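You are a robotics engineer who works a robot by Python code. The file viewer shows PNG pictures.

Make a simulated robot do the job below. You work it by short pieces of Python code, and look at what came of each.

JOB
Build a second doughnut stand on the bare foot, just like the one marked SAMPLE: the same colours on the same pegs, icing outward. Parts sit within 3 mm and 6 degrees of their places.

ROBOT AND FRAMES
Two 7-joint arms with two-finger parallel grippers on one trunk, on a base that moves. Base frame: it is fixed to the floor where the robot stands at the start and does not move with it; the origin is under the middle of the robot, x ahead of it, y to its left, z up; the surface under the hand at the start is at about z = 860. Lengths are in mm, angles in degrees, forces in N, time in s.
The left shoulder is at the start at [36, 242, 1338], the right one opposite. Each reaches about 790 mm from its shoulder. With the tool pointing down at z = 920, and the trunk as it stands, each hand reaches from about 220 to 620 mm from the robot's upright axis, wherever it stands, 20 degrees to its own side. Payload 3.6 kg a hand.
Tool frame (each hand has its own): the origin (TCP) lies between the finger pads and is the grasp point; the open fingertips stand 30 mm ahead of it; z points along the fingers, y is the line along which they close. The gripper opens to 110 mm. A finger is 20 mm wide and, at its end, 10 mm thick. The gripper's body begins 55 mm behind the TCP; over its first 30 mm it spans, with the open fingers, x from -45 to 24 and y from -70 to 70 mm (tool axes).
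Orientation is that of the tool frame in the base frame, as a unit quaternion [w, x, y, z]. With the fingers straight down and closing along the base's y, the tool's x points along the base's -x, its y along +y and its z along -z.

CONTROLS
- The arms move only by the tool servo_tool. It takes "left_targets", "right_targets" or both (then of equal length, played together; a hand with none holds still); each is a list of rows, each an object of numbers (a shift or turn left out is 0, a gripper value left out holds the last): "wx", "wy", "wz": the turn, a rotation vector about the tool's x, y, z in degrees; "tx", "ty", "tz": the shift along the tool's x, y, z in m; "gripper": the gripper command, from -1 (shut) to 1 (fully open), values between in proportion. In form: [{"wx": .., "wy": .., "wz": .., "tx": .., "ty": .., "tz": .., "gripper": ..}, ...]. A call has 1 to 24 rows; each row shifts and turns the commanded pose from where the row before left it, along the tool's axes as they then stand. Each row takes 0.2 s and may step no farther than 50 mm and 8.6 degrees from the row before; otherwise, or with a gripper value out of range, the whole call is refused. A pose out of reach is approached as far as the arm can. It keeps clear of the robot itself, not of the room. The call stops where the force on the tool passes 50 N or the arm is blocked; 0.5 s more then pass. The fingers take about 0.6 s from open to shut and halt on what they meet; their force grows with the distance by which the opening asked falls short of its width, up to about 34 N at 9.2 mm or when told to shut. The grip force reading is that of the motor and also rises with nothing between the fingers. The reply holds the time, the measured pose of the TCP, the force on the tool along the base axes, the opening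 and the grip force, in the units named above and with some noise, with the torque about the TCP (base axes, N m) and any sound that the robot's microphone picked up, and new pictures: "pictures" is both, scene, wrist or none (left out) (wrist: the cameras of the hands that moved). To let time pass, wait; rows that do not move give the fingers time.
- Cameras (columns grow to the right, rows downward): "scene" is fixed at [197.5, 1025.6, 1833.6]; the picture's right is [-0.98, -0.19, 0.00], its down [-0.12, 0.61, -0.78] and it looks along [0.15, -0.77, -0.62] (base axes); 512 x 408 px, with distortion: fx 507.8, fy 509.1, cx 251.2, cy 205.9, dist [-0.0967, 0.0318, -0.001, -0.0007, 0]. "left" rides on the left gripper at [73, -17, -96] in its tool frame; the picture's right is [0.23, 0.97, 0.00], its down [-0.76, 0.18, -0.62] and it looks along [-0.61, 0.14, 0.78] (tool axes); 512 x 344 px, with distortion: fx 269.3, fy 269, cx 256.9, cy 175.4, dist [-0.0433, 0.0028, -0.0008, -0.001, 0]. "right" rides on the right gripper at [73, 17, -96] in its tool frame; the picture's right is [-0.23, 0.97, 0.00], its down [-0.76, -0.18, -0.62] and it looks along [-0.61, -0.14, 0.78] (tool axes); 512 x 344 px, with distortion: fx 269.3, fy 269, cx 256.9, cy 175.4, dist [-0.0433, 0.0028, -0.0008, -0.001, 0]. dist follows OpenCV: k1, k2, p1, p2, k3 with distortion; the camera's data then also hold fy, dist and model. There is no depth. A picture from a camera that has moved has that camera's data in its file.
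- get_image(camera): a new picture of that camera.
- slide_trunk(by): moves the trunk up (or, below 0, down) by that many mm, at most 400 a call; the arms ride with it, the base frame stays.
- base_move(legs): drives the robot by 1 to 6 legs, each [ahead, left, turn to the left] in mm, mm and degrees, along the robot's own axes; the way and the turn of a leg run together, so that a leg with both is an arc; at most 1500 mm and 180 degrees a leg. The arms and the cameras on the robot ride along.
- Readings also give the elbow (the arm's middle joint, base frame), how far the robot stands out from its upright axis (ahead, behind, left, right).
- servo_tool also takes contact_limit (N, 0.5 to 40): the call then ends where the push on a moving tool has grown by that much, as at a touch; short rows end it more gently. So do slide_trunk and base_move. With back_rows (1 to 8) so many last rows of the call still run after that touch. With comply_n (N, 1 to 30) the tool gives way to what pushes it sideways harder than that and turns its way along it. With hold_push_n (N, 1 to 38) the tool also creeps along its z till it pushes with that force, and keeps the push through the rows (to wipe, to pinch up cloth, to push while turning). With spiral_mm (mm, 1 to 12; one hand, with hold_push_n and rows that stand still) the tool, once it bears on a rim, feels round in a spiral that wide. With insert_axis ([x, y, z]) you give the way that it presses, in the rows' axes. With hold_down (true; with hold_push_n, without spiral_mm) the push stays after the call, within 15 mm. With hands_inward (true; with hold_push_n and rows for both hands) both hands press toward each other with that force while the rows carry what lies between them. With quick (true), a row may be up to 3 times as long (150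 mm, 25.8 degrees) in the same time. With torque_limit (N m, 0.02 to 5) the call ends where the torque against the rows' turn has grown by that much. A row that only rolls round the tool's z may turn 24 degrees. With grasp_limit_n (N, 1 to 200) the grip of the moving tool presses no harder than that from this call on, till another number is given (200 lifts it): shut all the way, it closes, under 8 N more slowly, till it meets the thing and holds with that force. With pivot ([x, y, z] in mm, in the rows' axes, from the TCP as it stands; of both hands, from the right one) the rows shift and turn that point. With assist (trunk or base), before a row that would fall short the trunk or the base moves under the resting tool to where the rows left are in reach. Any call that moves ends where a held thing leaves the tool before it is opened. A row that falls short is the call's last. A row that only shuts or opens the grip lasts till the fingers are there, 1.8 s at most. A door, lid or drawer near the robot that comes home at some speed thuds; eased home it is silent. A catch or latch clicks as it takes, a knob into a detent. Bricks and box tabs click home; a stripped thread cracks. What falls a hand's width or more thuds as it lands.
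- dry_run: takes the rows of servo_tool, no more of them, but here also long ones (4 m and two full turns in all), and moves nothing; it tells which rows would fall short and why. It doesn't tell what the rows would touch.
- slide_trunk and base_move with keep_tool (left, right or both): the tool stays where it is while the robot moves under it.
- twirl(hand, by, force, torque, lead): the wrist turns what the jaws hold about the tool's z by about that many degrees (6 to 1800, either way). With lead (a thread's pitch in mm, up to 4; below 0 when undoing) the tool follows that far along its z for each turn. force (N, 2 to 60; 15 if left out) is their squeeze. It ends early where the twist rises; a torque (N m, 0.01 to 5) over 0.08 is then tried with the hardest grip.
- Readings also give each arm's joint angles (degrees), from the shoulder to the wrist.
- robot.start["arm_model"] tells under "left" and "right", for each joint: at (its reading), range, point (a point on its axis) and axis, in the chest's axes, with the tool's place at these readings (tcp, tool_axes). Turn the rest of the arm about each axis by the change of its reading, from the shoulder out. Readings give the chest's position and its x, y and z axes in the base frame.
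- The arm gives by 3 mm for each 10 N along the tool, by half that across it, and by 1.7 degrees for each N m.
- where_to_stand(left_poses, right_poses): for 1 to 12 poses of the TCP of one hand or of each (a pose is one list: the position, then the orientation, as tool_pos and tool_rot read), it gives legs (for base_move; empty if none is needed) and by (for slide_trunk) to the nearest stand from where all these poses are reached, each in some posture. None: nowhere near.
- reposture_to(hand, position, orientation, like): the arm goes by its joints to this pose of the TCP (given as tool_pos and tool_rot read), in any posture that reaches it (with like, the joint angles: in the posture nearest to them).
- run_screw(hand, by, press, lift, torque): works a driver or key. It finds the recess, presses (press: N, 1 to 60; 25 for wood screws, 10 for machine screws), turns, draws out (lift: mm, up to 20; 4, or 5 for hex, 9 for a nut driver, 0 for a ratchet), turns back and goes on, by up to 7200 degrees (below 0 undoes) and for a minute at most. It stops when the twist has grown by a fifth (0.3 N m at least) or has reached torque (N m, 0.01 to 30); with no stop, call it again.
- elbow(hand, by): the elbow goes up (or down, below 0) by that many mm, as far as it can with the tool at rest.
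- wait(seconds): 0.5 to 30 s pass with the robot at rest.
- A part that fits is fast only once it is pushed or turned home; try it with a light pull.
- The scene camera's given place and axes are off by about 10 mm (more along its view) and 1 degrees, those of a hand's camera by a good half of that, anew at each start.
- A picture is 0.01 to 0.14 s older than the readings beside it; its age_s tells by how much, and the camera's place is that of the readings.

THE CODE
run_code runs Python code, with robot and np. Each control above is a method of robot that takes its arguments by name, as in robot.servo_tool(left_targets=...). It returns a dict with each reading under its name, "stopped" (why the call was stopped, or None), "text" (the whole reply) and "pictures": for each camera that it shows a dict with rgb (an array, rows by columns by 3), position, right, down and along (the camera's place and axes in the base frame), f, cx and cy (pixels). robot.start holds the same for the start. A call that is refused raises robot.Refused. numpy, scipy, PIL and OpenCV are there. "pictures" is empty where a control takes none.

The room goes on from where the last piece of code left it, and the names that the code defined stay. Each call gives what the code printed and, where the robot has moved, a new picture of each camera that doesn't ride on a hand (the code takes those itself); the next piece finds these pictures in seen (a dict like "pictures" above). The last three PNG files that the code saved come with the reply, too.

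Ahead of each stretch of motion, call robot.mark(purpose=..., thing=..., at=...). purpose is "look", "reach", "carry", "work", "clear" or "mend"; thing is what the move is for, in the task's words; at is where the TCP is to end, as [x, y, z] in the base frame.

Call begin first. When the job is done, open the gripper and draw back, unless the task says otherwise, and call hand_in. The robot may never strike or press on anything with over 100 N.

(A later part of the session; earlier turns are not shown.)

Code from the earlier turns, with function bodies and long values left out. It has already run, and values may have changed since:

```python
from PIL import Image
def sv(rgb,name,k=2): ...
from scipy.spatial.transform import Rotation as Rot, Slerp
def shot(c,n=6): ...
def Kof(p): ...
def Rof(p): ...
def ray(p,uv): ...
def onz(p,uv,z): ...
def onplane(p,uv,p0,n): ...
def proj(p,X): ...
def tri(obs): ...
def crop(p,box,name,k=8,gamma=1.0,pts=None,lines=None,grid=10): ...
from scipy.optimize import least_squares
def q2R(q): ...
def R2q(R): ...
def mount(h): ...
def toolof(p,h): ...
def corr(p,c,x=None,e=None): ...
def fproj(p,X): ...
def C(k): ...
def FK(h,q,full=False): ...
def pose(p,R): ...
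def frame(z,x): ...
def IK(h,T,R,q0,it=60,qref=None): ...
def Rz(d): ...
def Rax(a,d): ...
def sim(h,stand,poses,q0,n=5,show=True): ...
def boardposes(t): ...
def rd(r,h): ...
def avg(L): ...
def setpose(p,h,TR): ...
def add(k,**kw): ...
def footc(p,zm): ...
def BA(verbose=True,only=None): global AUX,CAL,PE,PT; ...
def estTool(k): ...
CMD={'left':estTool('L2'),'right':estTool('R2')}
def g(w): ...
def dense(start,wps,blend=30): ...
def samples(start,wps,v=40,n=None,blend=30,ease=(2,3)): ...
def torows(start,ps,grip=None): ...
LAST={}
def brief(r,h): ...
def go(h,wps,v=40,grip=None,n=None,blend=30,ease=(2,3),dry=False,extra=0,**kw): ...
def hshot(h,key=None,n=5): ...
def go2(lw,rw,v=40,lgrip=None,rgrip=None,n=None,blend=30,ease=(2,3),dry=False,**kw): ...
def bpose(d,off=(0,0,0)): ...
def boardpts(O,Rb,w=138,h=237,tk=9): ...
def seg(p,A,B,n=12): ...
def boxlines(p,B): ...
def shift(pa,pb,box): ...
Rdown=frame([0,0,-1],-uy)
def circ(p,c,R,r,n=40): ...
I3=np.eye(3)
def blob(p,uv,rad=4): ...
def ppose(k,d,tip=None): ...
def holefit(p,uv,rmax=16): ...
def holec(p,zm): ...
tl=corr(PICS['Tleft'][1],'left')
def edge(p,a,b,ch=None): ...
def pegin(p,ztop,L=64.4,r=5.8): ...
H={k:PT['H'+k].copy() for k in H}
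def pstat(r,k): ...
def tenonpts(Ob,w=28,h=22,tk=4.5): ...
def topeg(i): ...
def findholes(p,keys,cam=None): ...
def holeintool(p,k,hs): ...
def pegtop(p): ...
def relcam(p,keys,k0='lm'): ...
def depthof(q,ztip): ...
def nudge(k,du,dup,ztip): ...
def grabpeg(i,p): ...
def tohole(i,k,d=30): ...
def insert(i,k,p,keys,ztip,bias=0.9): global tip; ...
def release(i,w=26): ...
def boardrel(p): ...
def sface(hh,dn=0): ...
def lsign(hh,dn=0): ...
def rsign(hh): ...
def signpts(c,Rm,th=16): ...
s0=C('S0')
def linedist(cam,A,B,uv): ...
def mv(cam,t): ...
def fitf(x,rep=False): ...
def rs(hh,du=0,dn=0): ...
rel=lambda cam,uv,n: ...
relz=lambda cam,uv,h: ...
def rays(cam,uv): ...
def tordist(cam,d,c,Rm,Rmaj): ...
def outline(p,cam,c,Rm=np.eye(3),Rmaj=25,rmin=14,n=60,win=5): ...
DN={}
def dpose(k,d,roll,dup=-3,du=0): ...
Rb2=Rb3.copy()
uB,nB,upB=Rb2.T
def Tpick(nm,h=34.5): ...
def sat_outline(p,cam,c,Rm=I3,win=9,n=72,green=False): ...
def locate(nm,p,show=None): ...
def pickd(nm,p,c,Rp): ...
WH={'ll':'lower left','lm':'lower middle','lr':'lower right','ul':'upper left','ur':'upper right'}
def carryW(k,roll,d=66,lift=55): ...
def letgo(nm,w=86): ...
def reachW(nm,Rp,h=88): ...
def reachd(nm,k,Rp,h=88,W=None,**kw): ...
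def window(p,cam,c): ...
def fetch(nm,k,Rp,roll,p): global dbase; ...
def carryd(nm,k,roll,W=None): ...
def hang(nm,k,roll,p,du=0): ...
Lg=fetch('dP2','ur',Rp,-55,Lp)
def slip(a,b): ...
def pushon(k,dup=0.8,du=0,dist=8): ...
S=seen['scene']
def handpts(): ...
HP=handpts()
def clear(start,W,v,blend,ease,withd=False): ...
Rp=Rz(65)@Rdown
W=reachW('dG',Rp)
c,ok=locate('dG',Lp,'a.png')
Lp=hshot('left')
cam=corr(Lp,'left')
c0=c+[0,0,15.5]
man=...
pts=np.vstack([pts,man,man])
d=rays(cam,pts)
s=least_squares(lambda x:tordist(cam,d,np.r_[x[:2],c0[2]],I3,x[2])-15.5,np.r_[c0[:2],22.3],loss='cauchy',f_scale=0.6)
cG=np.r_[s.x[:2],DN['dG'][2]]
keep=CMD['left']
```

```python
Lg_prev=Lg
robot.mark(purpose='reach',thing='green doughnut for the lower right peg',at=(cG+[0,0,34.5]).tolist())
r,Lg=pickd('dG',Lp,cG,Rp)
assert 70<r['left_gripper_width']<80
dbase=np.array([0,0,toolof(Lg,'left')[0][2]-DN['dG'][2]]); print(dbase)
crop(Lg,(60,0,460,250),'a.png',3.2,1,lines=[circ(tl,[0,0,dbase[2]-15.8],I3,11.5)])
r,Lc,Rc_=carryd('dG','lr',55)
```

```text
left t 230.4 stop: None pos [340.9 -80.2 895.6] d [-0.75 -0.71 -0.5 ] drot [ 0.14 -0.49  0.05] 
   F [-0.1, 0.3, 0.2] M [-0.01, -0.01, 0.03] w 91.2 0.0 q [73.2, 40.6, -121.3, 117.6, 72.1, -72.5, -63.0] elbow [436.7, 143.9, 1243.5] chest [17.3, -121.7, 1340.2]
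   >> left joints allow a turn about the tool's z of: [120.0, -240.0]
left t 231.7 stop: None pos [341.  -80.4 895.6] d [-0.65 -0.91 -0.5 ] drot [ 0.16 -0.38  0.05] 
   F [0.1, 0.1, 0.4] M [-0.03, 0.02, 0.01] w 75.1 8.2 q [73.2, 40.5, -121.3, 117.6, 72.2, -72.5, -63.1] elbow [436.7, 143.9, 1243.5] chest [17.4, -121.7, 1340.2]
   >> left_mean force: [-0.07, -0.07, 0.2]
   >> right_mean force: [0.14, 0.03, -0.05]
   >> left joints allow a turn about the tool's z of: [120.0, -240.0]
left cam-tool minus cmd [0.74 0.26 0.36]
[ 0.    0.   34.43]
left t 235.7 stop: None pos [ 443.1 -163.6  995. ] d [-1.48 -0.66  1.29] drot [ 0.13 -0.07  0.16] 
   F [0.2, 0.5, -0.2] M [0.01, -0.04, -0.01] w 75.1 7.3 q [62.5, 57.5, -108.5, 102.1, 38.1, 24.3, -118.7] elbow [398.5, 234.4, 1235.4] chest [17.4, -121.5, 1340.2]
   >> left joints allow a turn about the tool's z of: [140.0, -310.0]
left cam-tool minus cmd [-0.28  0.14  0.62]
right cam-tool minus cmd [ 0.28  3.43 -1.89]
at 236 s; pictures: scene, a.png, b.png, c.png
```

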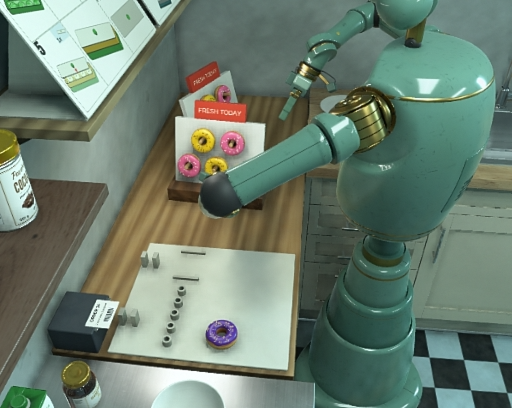

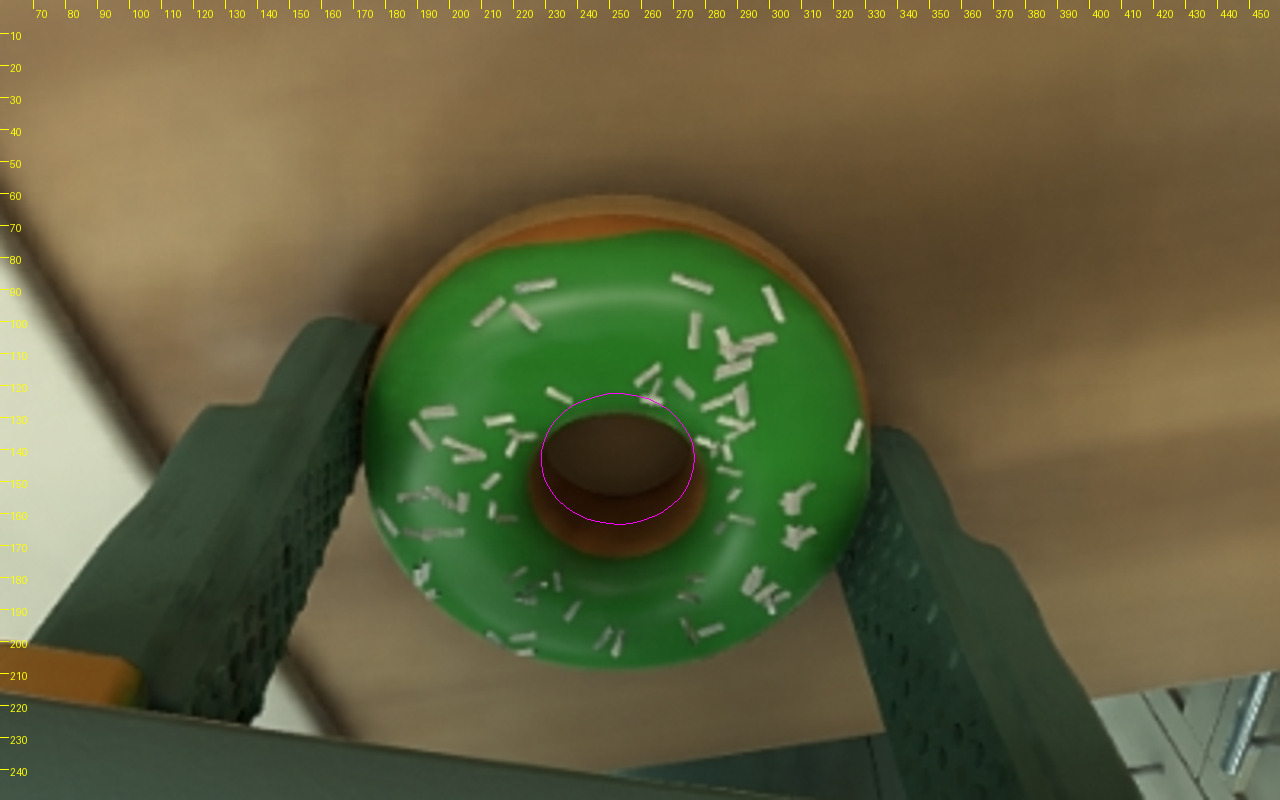

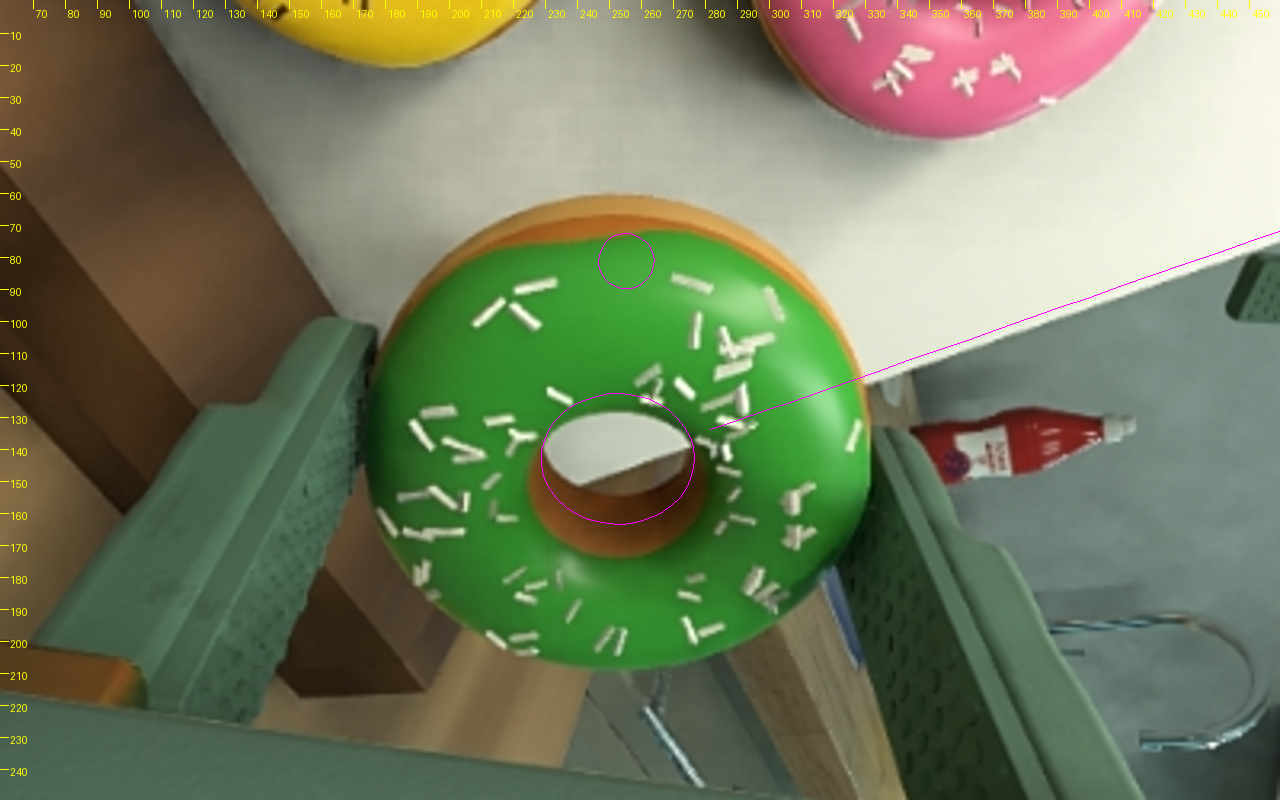

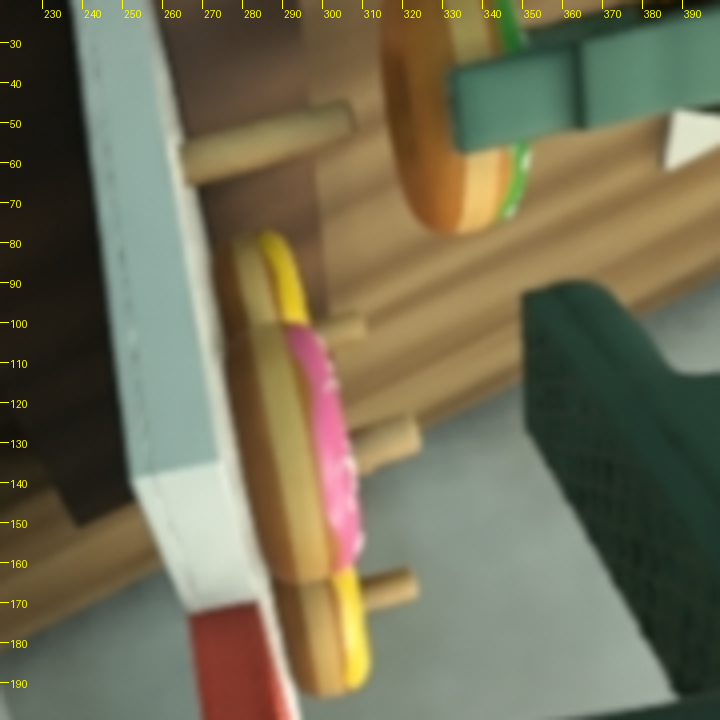

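```python
k='lr';roll=55
CMD['left']=avg([toolof(Lc,'left'),toolof(Lc,'left'),CMD['left']])
robot.mark(purpose='carry',thing=f'green doughnut onto the {WH[k]} peg',at=dpose(k,0,roll,-7)[0].tolist())
r=go('left',[dpose(k,52,roll,-3.5),dpose(k,22,roll,-4),dpose(k,1,roll,-6.8),dpose(k,-9,roll,-6.8)],v=5,ease=(0,2),blend=5,contact_limit=3)
T,R=rd(r,'left'); print('   base rel hole',Rb2.T@(T+R@dbase-H[k]),'F',Rb2.T@r['left_wrist_force'])
Lq,Rq=hshot('left'),hshot('right')
crop(Lq,(60,0,460,250),'b.png',3.2,1); crop(Rq,(220,0,400,200),'c.png',5,1)
```

```text
left t 239.3 stop: stopped in row 16 (left hand): the force on the tool changed by as much as was asked; the commanded pose now lies on the row's line, as far along as the tool got pos [ 443.5 -223.8  971.9] d [-0.81  9.88  3.38] drot [ 0.04 -0.04  0.14] 
   F [-1.0, 0.2, 1.2] M [-0.02, -0.02, -0.01] w 75.1 7.8 q [57.7, 46.6, -102.5, 93.8, 41.2, 20.2, -119.5] elbow [404.9, 188.1, 1198.9] chest [17.2, -121.3, 1340.2]
   >> left joints allow a turn about the tool's z of: [140.0, -320.0]
   >> stopped in row 16 (left hand): the force on the tool changed by as much as was asked; the commanded pose now lies on the row's line, as far along as the tool got
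   base rel hole [-0.76  1.43 -6.42] F [-1.    0.53  1.1 ]
left cam-tool minus cmd [ 0.95 -0.54 -0.27]
right cam-tool minus cmd [ 0.08  3.51 -1.89]
at 239 s; pictures: scene, b.png, c.png
```

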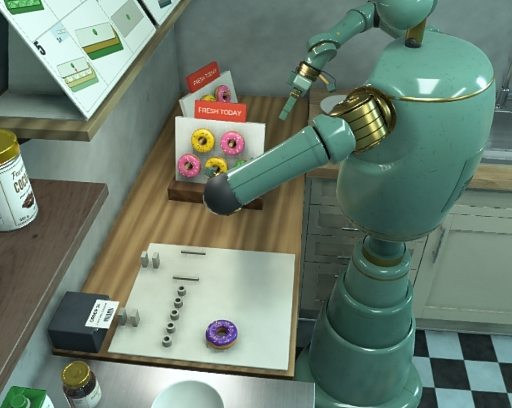

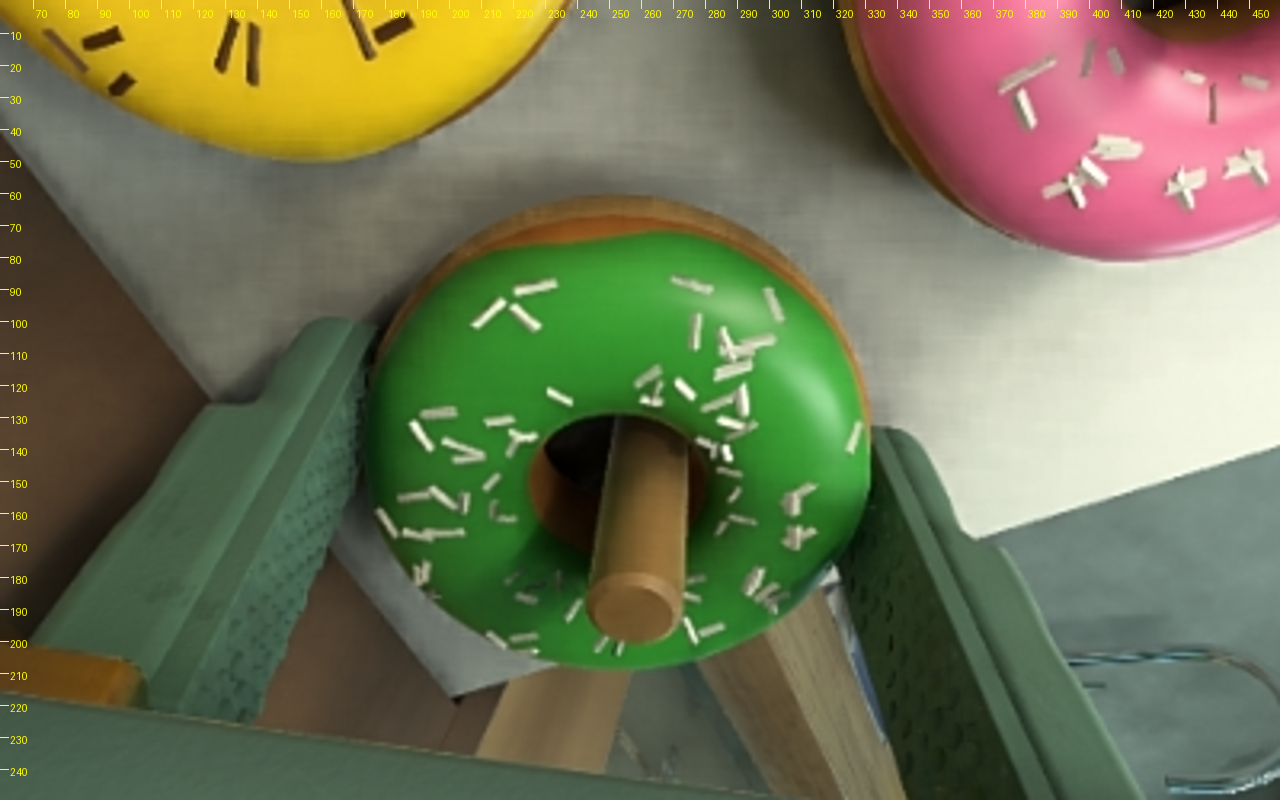

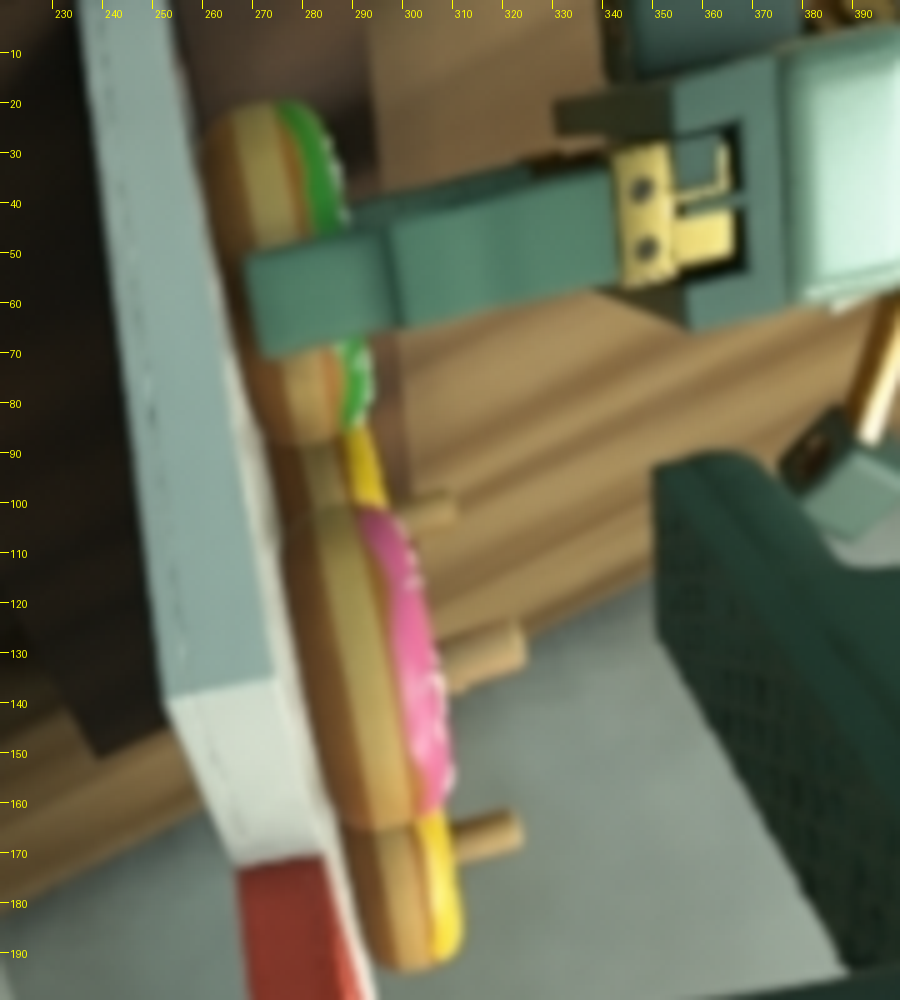

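```python
r,Lq,Rq=pushon('lr',0.6,-0.6,9)
crop(Lq,(60,0,460,250),'b.png',3.2,1); crop(Rq,(220,0,400,200),'c.png',5,1)
```

```text
left t 240.3 stop: stopped in row 2 (left hand): the force on the tool changed by as much as was asked; the commanded pose now lies on the row's line, as far along as the tool got pos [ 443.1 -223.9  972.1] d [0.24 8.69 2.21] drot [-0.02  0.07  0.09] 
   F [0.7, 1.4, 1.7] M [-0.1, 0.0, 0.04] w 75.1 7.7 q [57.4, 46.7, -102.2, 93.9, 41.2, 20.0, -119.6] elbow [403.6, 188.7, 1198.0] chest [17.4, -121.4, 1340.2]
   >> left joints allow a turn about the tool's z of: [140.0, -320.0]
   >> stopped in row 2 (left hand): the force on the tool changed by as much as was asked; the commanded pose now lies on the row's line, as far along as the tool got
   base rel hole [-1.12  1.4  -6.19] F [0.7  1.83 1.22]
left cam-tool minus cmd [ 1.11 -1.1  -0.62]
right cam-tool minus cmd [ 0.28  3.42 -1.89]
at 240 s; pictures: scene, b.png, c.png
```

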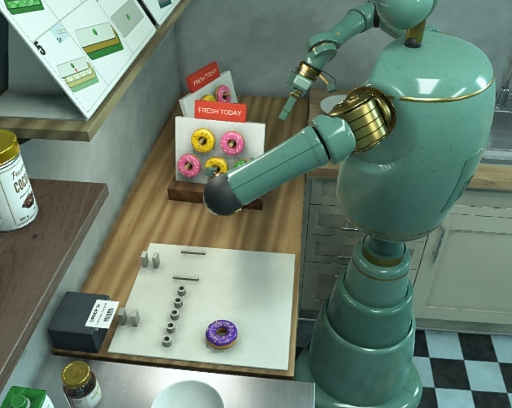

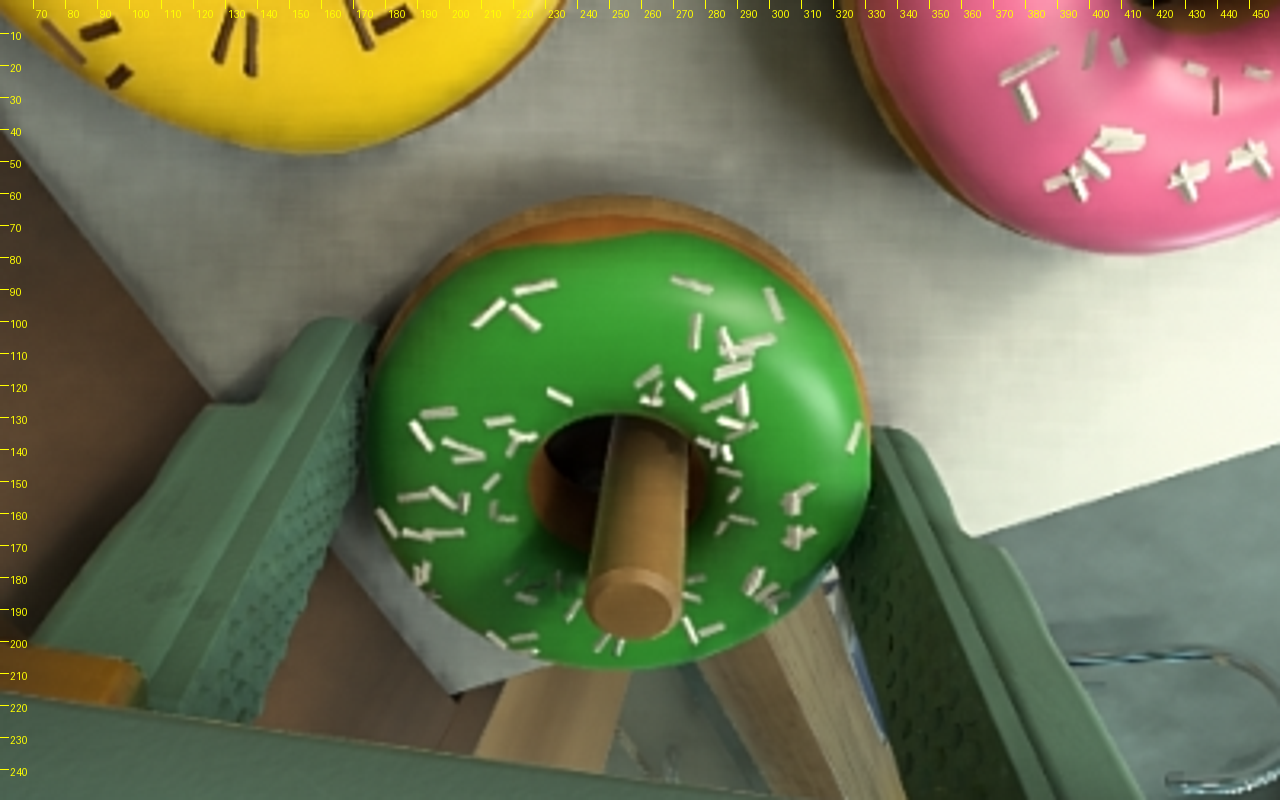

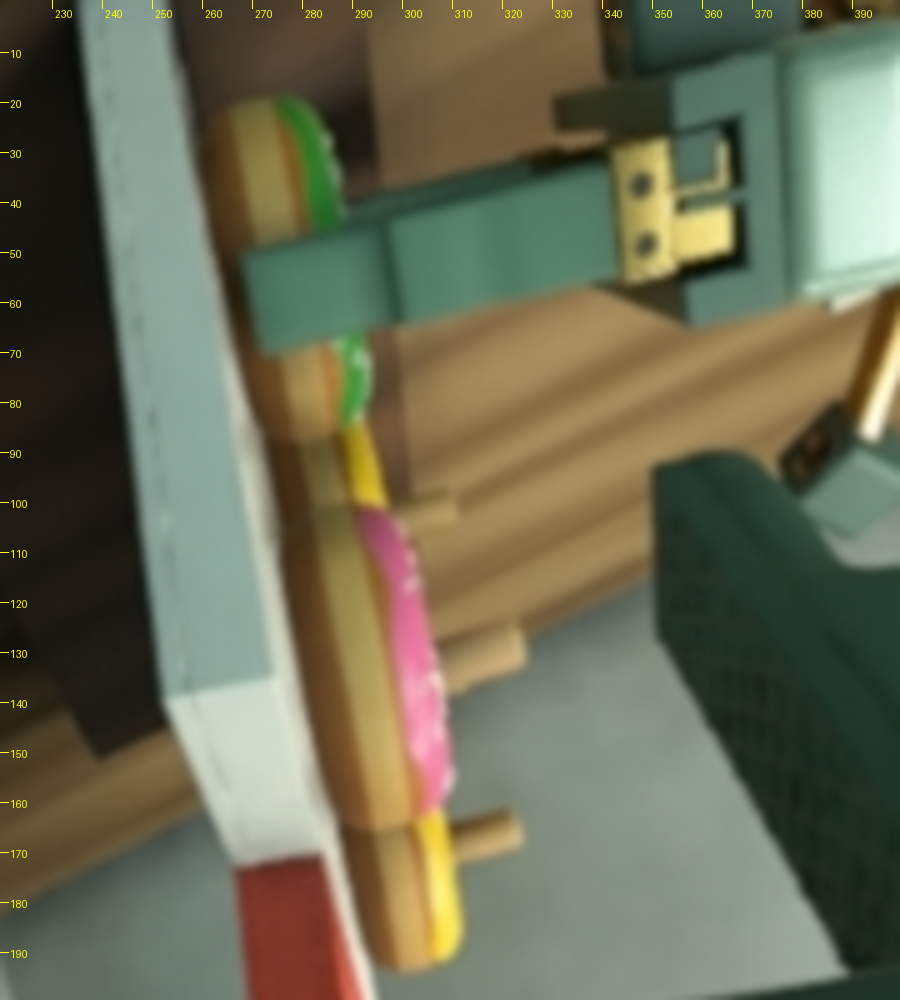

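```python
ims=[hshot('right') for _ in range(4)]
Ra=dict(ims[0]); Ra['rgb']=np.mean([p['rgb'] for p in ims],0).astype(np.uint8)
crop(Ra,(240,5,320,125),'c.png',10,0.6)
camR=corr(Ra,'right'); print('right cam rel lr',Rb2.T@(np.array(camR['position'])-H['lr']))
Rt=CMD['left'][1]
L=[]
for z in (-12.5,-16.6):
    P=onz(tl,(257,188),z); print(z,P, Rb2.T@Rt@P)
    L.append(circ(tl,P,I3,6))
crop(Lq,(215,115,300,215),'b.png',10,0.8,lines=L)
```

```text
right cam-tool minus cmd [ 0.28  3.42 -1.89]
right cam-tool minus cmd [ 0.28  3.42 -1.89]
right cam-tool minus cmd [ 0.28  3.42 -1.89]
right cam-tool minus cmd [ 0.28  3.42 -1.89]
right cam rel lr [-223.29   10.5   261.47]
-12.5 [ -0.26   1.88 -12.5 ] [-1.34 12.49  1.39]
-16.6 [  3.27   1.02 -16.6 ] [ 2.03 16.61  2.71]
at 240 s; pictures: c.png, b.png
```

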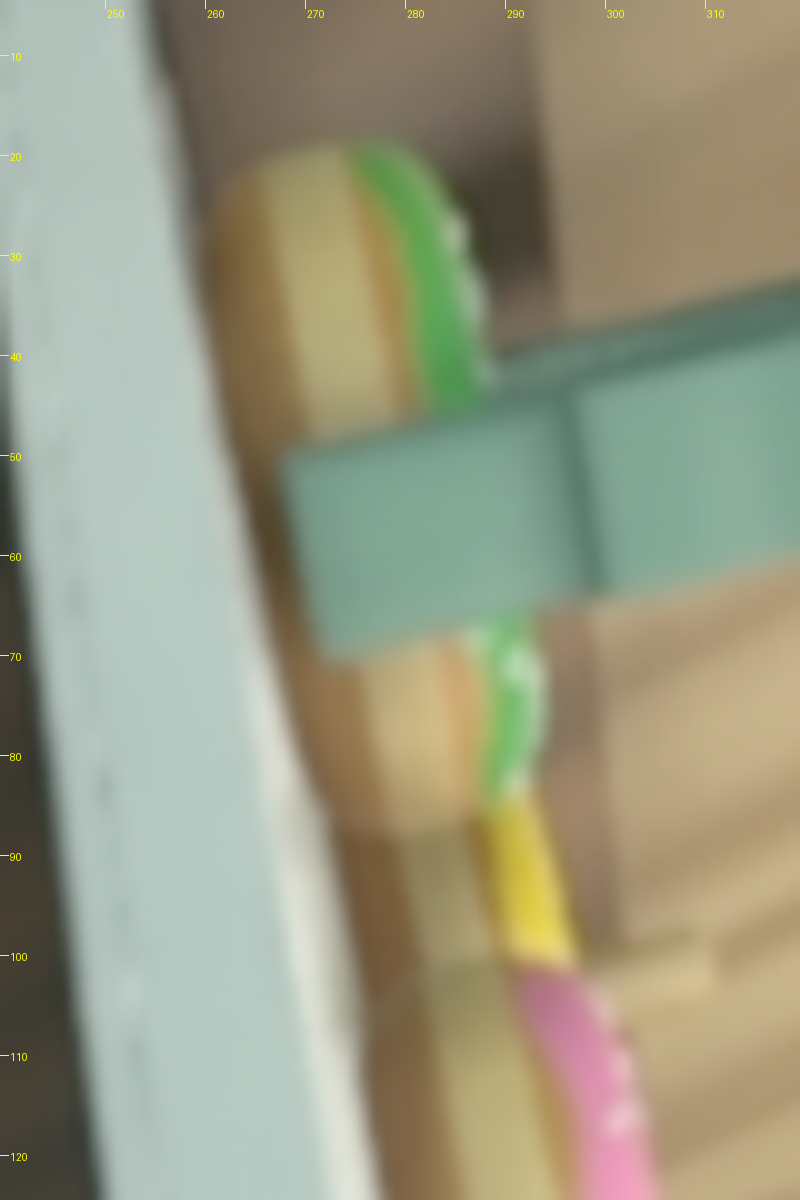

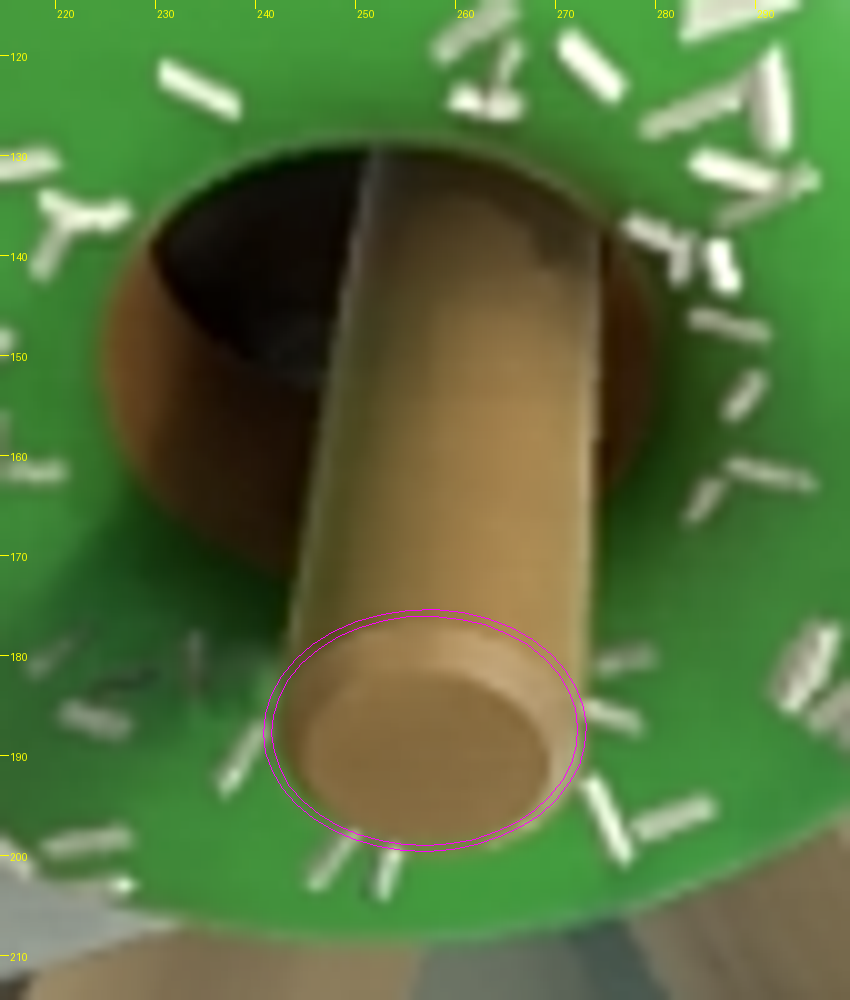

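```python
T,R=CMD['left']
Tf=np.array([470,10,1050.]); Cb=H['lm']+upB*60
Rf=R.copy()
for _ in range(5):
    cp=Tf+Rf@np.array([73,-17,-96.]); o,dv=ray(tl,(256,100)); a=Rf@dv/np.linalg.norm(dv); b=(Cb-cp)/np.linalg.norm(Cb-cp)
    ax=np.cross(a,b); Rf=Rot.from_rotvec(ax/np.linalg.norm(ax)*np.arcsin(np.linalg.norm(ax))).as_matrix()@Rf
print(Rf, np.degrees(Rot.from_matrix(R.T@Rf).magnitude()))
Wf=[(T+nB*95,R),(Tf,Rf)]
go('left',Wf,v=30,blend=25,ease=(2,3),dry=True); print(clear(CMD['left'],Wf,30,25,(2,3)))
```

```text
[[ 0.7  -0.53  0.48]
 [ 0.4  -0.26 -0.88]
 [ 0.59  0.81  0.03]] 33.510605131709326
12 rows
every row is in reach
[(15, 911), (33, 916), (61, 924), (88, 932), (114, 938), (138, 943), (163, 948), (187, 952), (212, 957), (231, 961), (244, 963), (251, 964)]
at 240 s; pictures: scene
```

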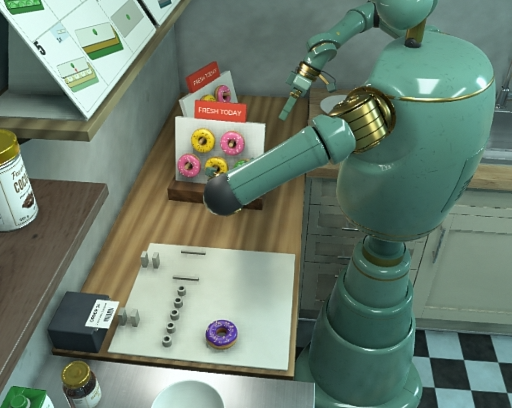

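```python
robot.mark(purpose='clear',thing='green doughnut',at=Tf.tolist())
r=robot.servo_tool(left_targets=[{'gripper':g(86)}]); LAST['r']=r; brief(r,'left')
Lr,Rr_=hshot('left'),hshot('right')
crop(Lr,(60,0,460,250),'b.png',3.2,1); crop(Rr_,(240,5,320,125),'c.png',8,0.6)
```

```text
left t 240.8 stop: None pos [ 443.5 -224.   970.7] d [ 0.4 -0.1 -1.4] drot [0. 0. 0.] 
   F [0.2, -0.7, 0.4] M [0.01, -0.02, 0.0] w 86.2 0.0 q [57.4, 46.6, -102.3, 93.8, 41.1, 20.2, -119.5] elbow [406.9, 187.6, 1197.5] chest [17.4, -121.7, 1340.2]
   >> left_mean force: [0.22, 0.35, 0.6]
   >> right_mean force: [0.23, -0.12, -0.16]
   >> left joints allow a turn about the tool's z of: [140.0, -320.0]
left cam-tool minus cmd [ 0.77  0.48 -0.23]
right cam-tool minus cmd [ 0.18  3.12 -2.  ]
at 241 s; pictures: scene, b.png, c.png
```

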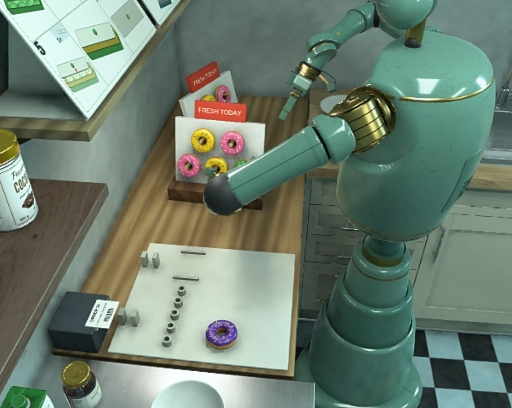

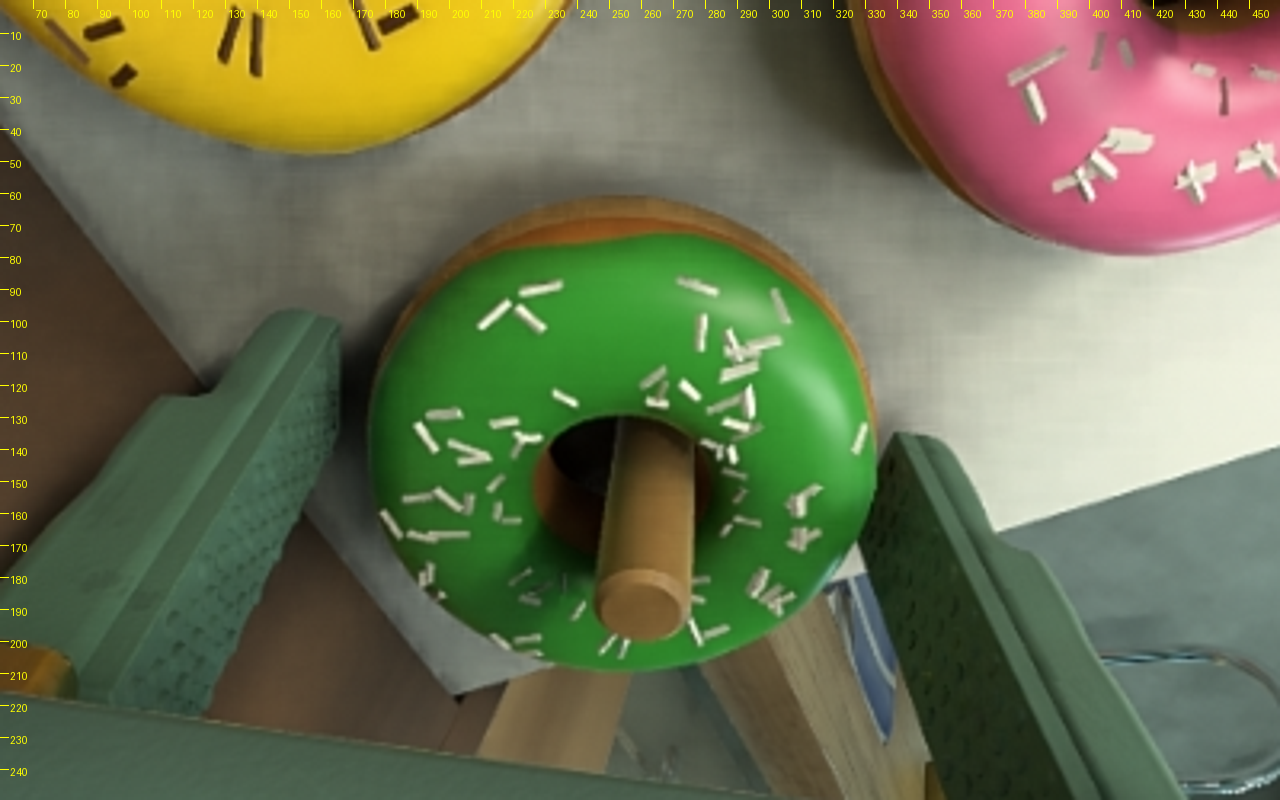

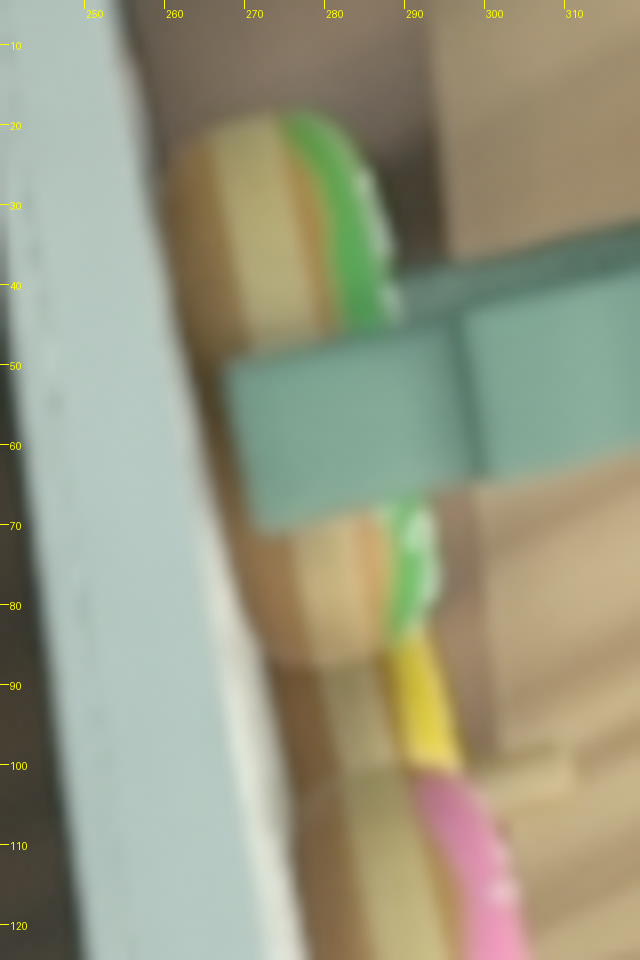

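```python
T,R=CMD['left']
Wf=[(T+nB*95+upB*1.5,R),(Tf,Rf)]
r=go('left',Wf,v=30,blend=25,ease=(2,3),grip={5:110})
Lf,Rf_=hshot('left'),hshot('right')
crop(Lf,(100,0,420,240),'b.png',4,1); crop(Rf_,(220,0,400,220),'c.png',5,0.8)
Sf=shot('scene',4); crop(Sf,(150,50,290,215),'a.png',7,1)
```

```text
left t 243.7 stop: None pos [ 472.    10.2 1049.6] d [ 2.   0.2 -0.4] drot [ 0.14 -0.09 -0.3 ] 
   F [0.1, -0.7, -0.1] M [-0.01, -0.02, -0.02] w 110.1 0.1 q [36.9, 81.6, -94.1, 110.9, 50.6, 60.6, -153.5] elbow [316.3, 340.7, 1276.7] chest [17.3, -121.6, 1339.8]
   >> left joints allow a turn about the tool's z of: [20.0, -330.0]
left cam-tool minus cmd [ 1.39 -0.15  0.73]
right cam-tool minus cmd [ 0.19  3.33 -1.88]
at 244 s; pictures: scene, b.png, c.png, a.png
```

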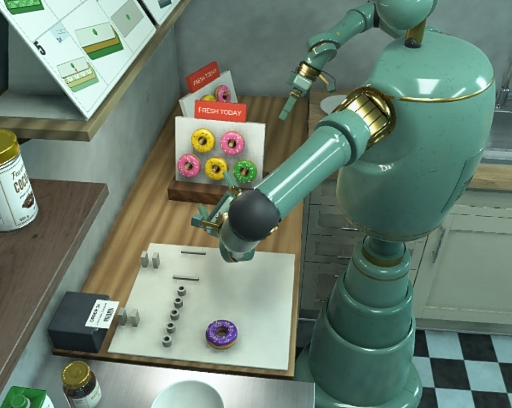

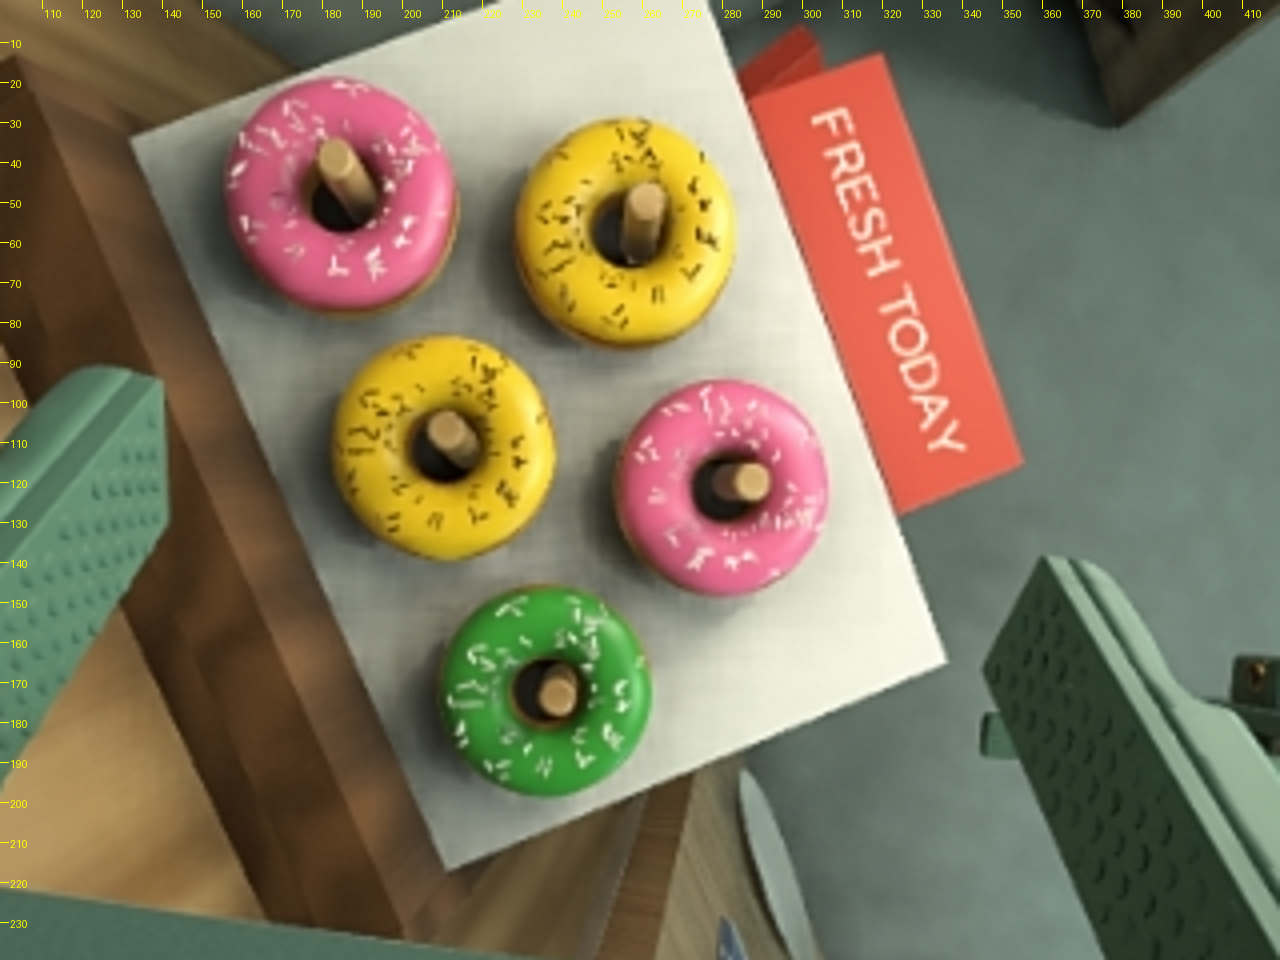

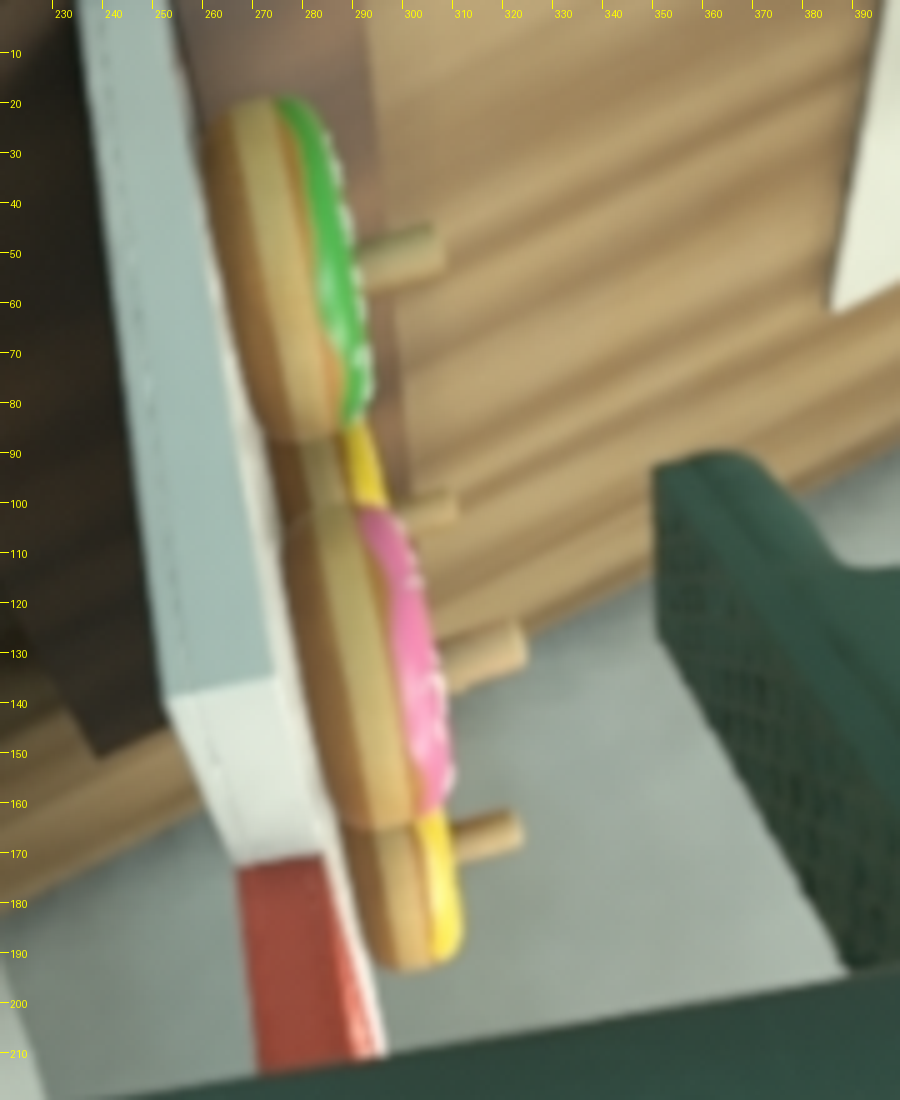

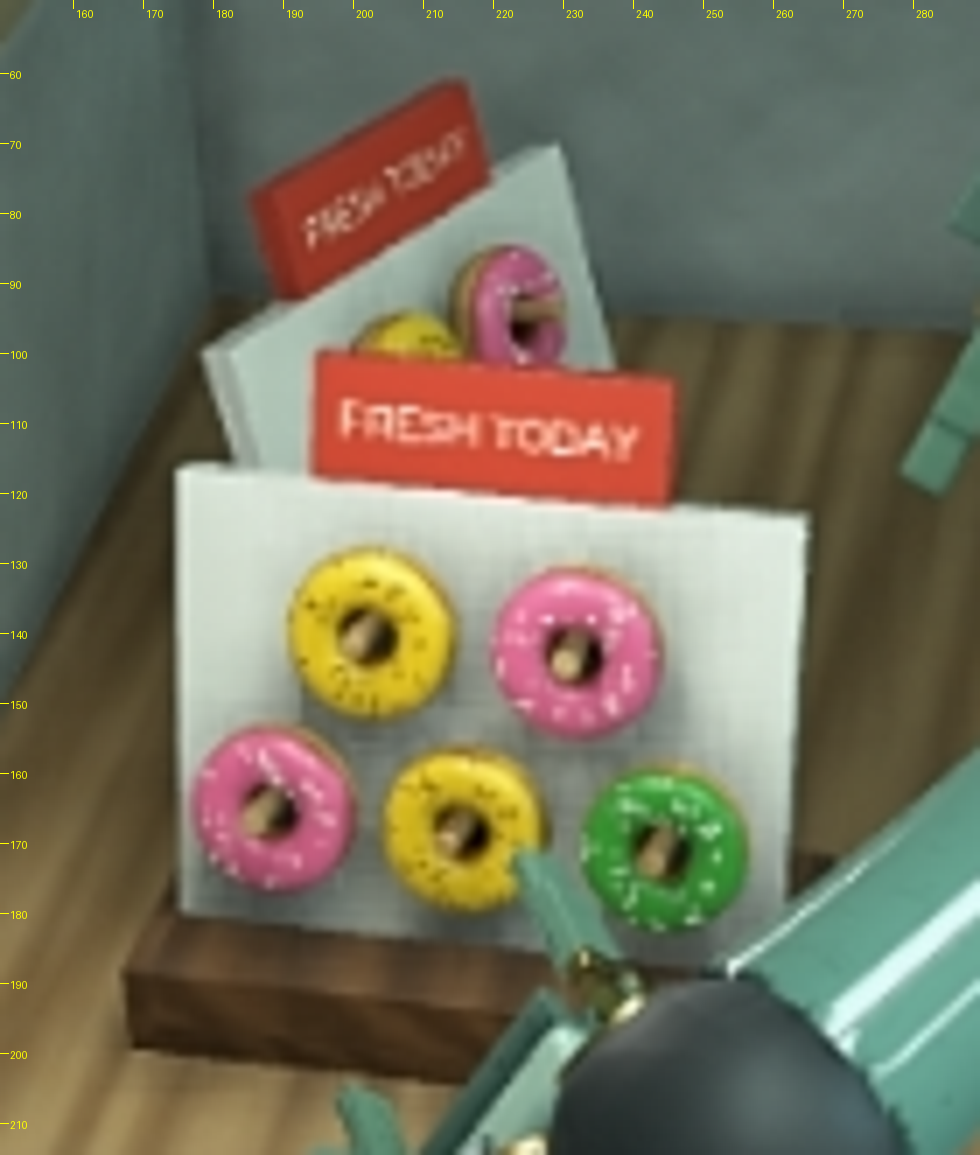

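```python
S0=robot.start['pictures']['scene']
A=np.hstack([np.asarray(S0['rgb']),np.asarray(Sf['rgb']).astype(np.uint8)])
Image.fromarray(A).resize((1792,714),Image.BICUBIC).save('a.png')
crop(S0,(160,50,270,170),'c.png',7,0.9)
# rectify the left picture onto the board, by its own corners
cam=corr(Lf,'left')
cor=np.array([(132,133*0+33.5),(211.5,216.5),(336.3,164.8)])
Pc=[Rb2.T@(onplane(cam,q,H['lm'],nB)-H['lm']) for q in cor]; print('corners',np.round(Pc,1))
u0=(Pc[0][0]+Pc[1][0])/2; top=Pc[2][2]
for k,q in dict(ll=(185,49),ul=(255.7,57.8),lm=(210.2,111.3),ur=(280,121.3),lr=(236,172.2)).items():
    P=Rb2.T@(onplane(cam,q,H['lm']+nB*15.5,nB)-H['lm']); Hk=Rb2.T@(H[k]-H['lm'])
    print(k,'du %.1f dup %.1f'%(P[0]-u0-Hk[0],P[2]-(top-141)-Hk[2]))
print('sign',[np.round(Rb2.T@(onplane(cam,q,H['lm'],nB)-H['lm'])-[u0,0,top],1) for q in [(287,24),(324,128.3),(319.5,12.5),(355.5,115)]])
Tr,Rr=CMD['right']; Wr=[(Tr-Rr[:,2]*60+[-50,0,0],Rr)]; print(Wr[0][0]); go('right',Wr,v=30,dry=True)
```

```text
corners [[ 140.1    0.   -66.8]
 [-138.3    0.   -65.4]
 [-138.3   -0.   140.3]]
ll du -0.1 dup -6.8
ul du 1.7 dup -6.4
lm du 1.4 dup -7.1
ur du -1.5 dup -6.1
lr du -0.2 dup -6.0
sign [array([79.9, -0. ,  1.5]), array([-79.9,   0. ,   0.8]), array([79.9, -0. , 53.5]), array([-78.9,  -0. ,  54.7])]
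[ 250.89 -345.28 1208.21]
6 rows
every row is in reach
at 244 s; pictures: scene, a.png, c.png
```

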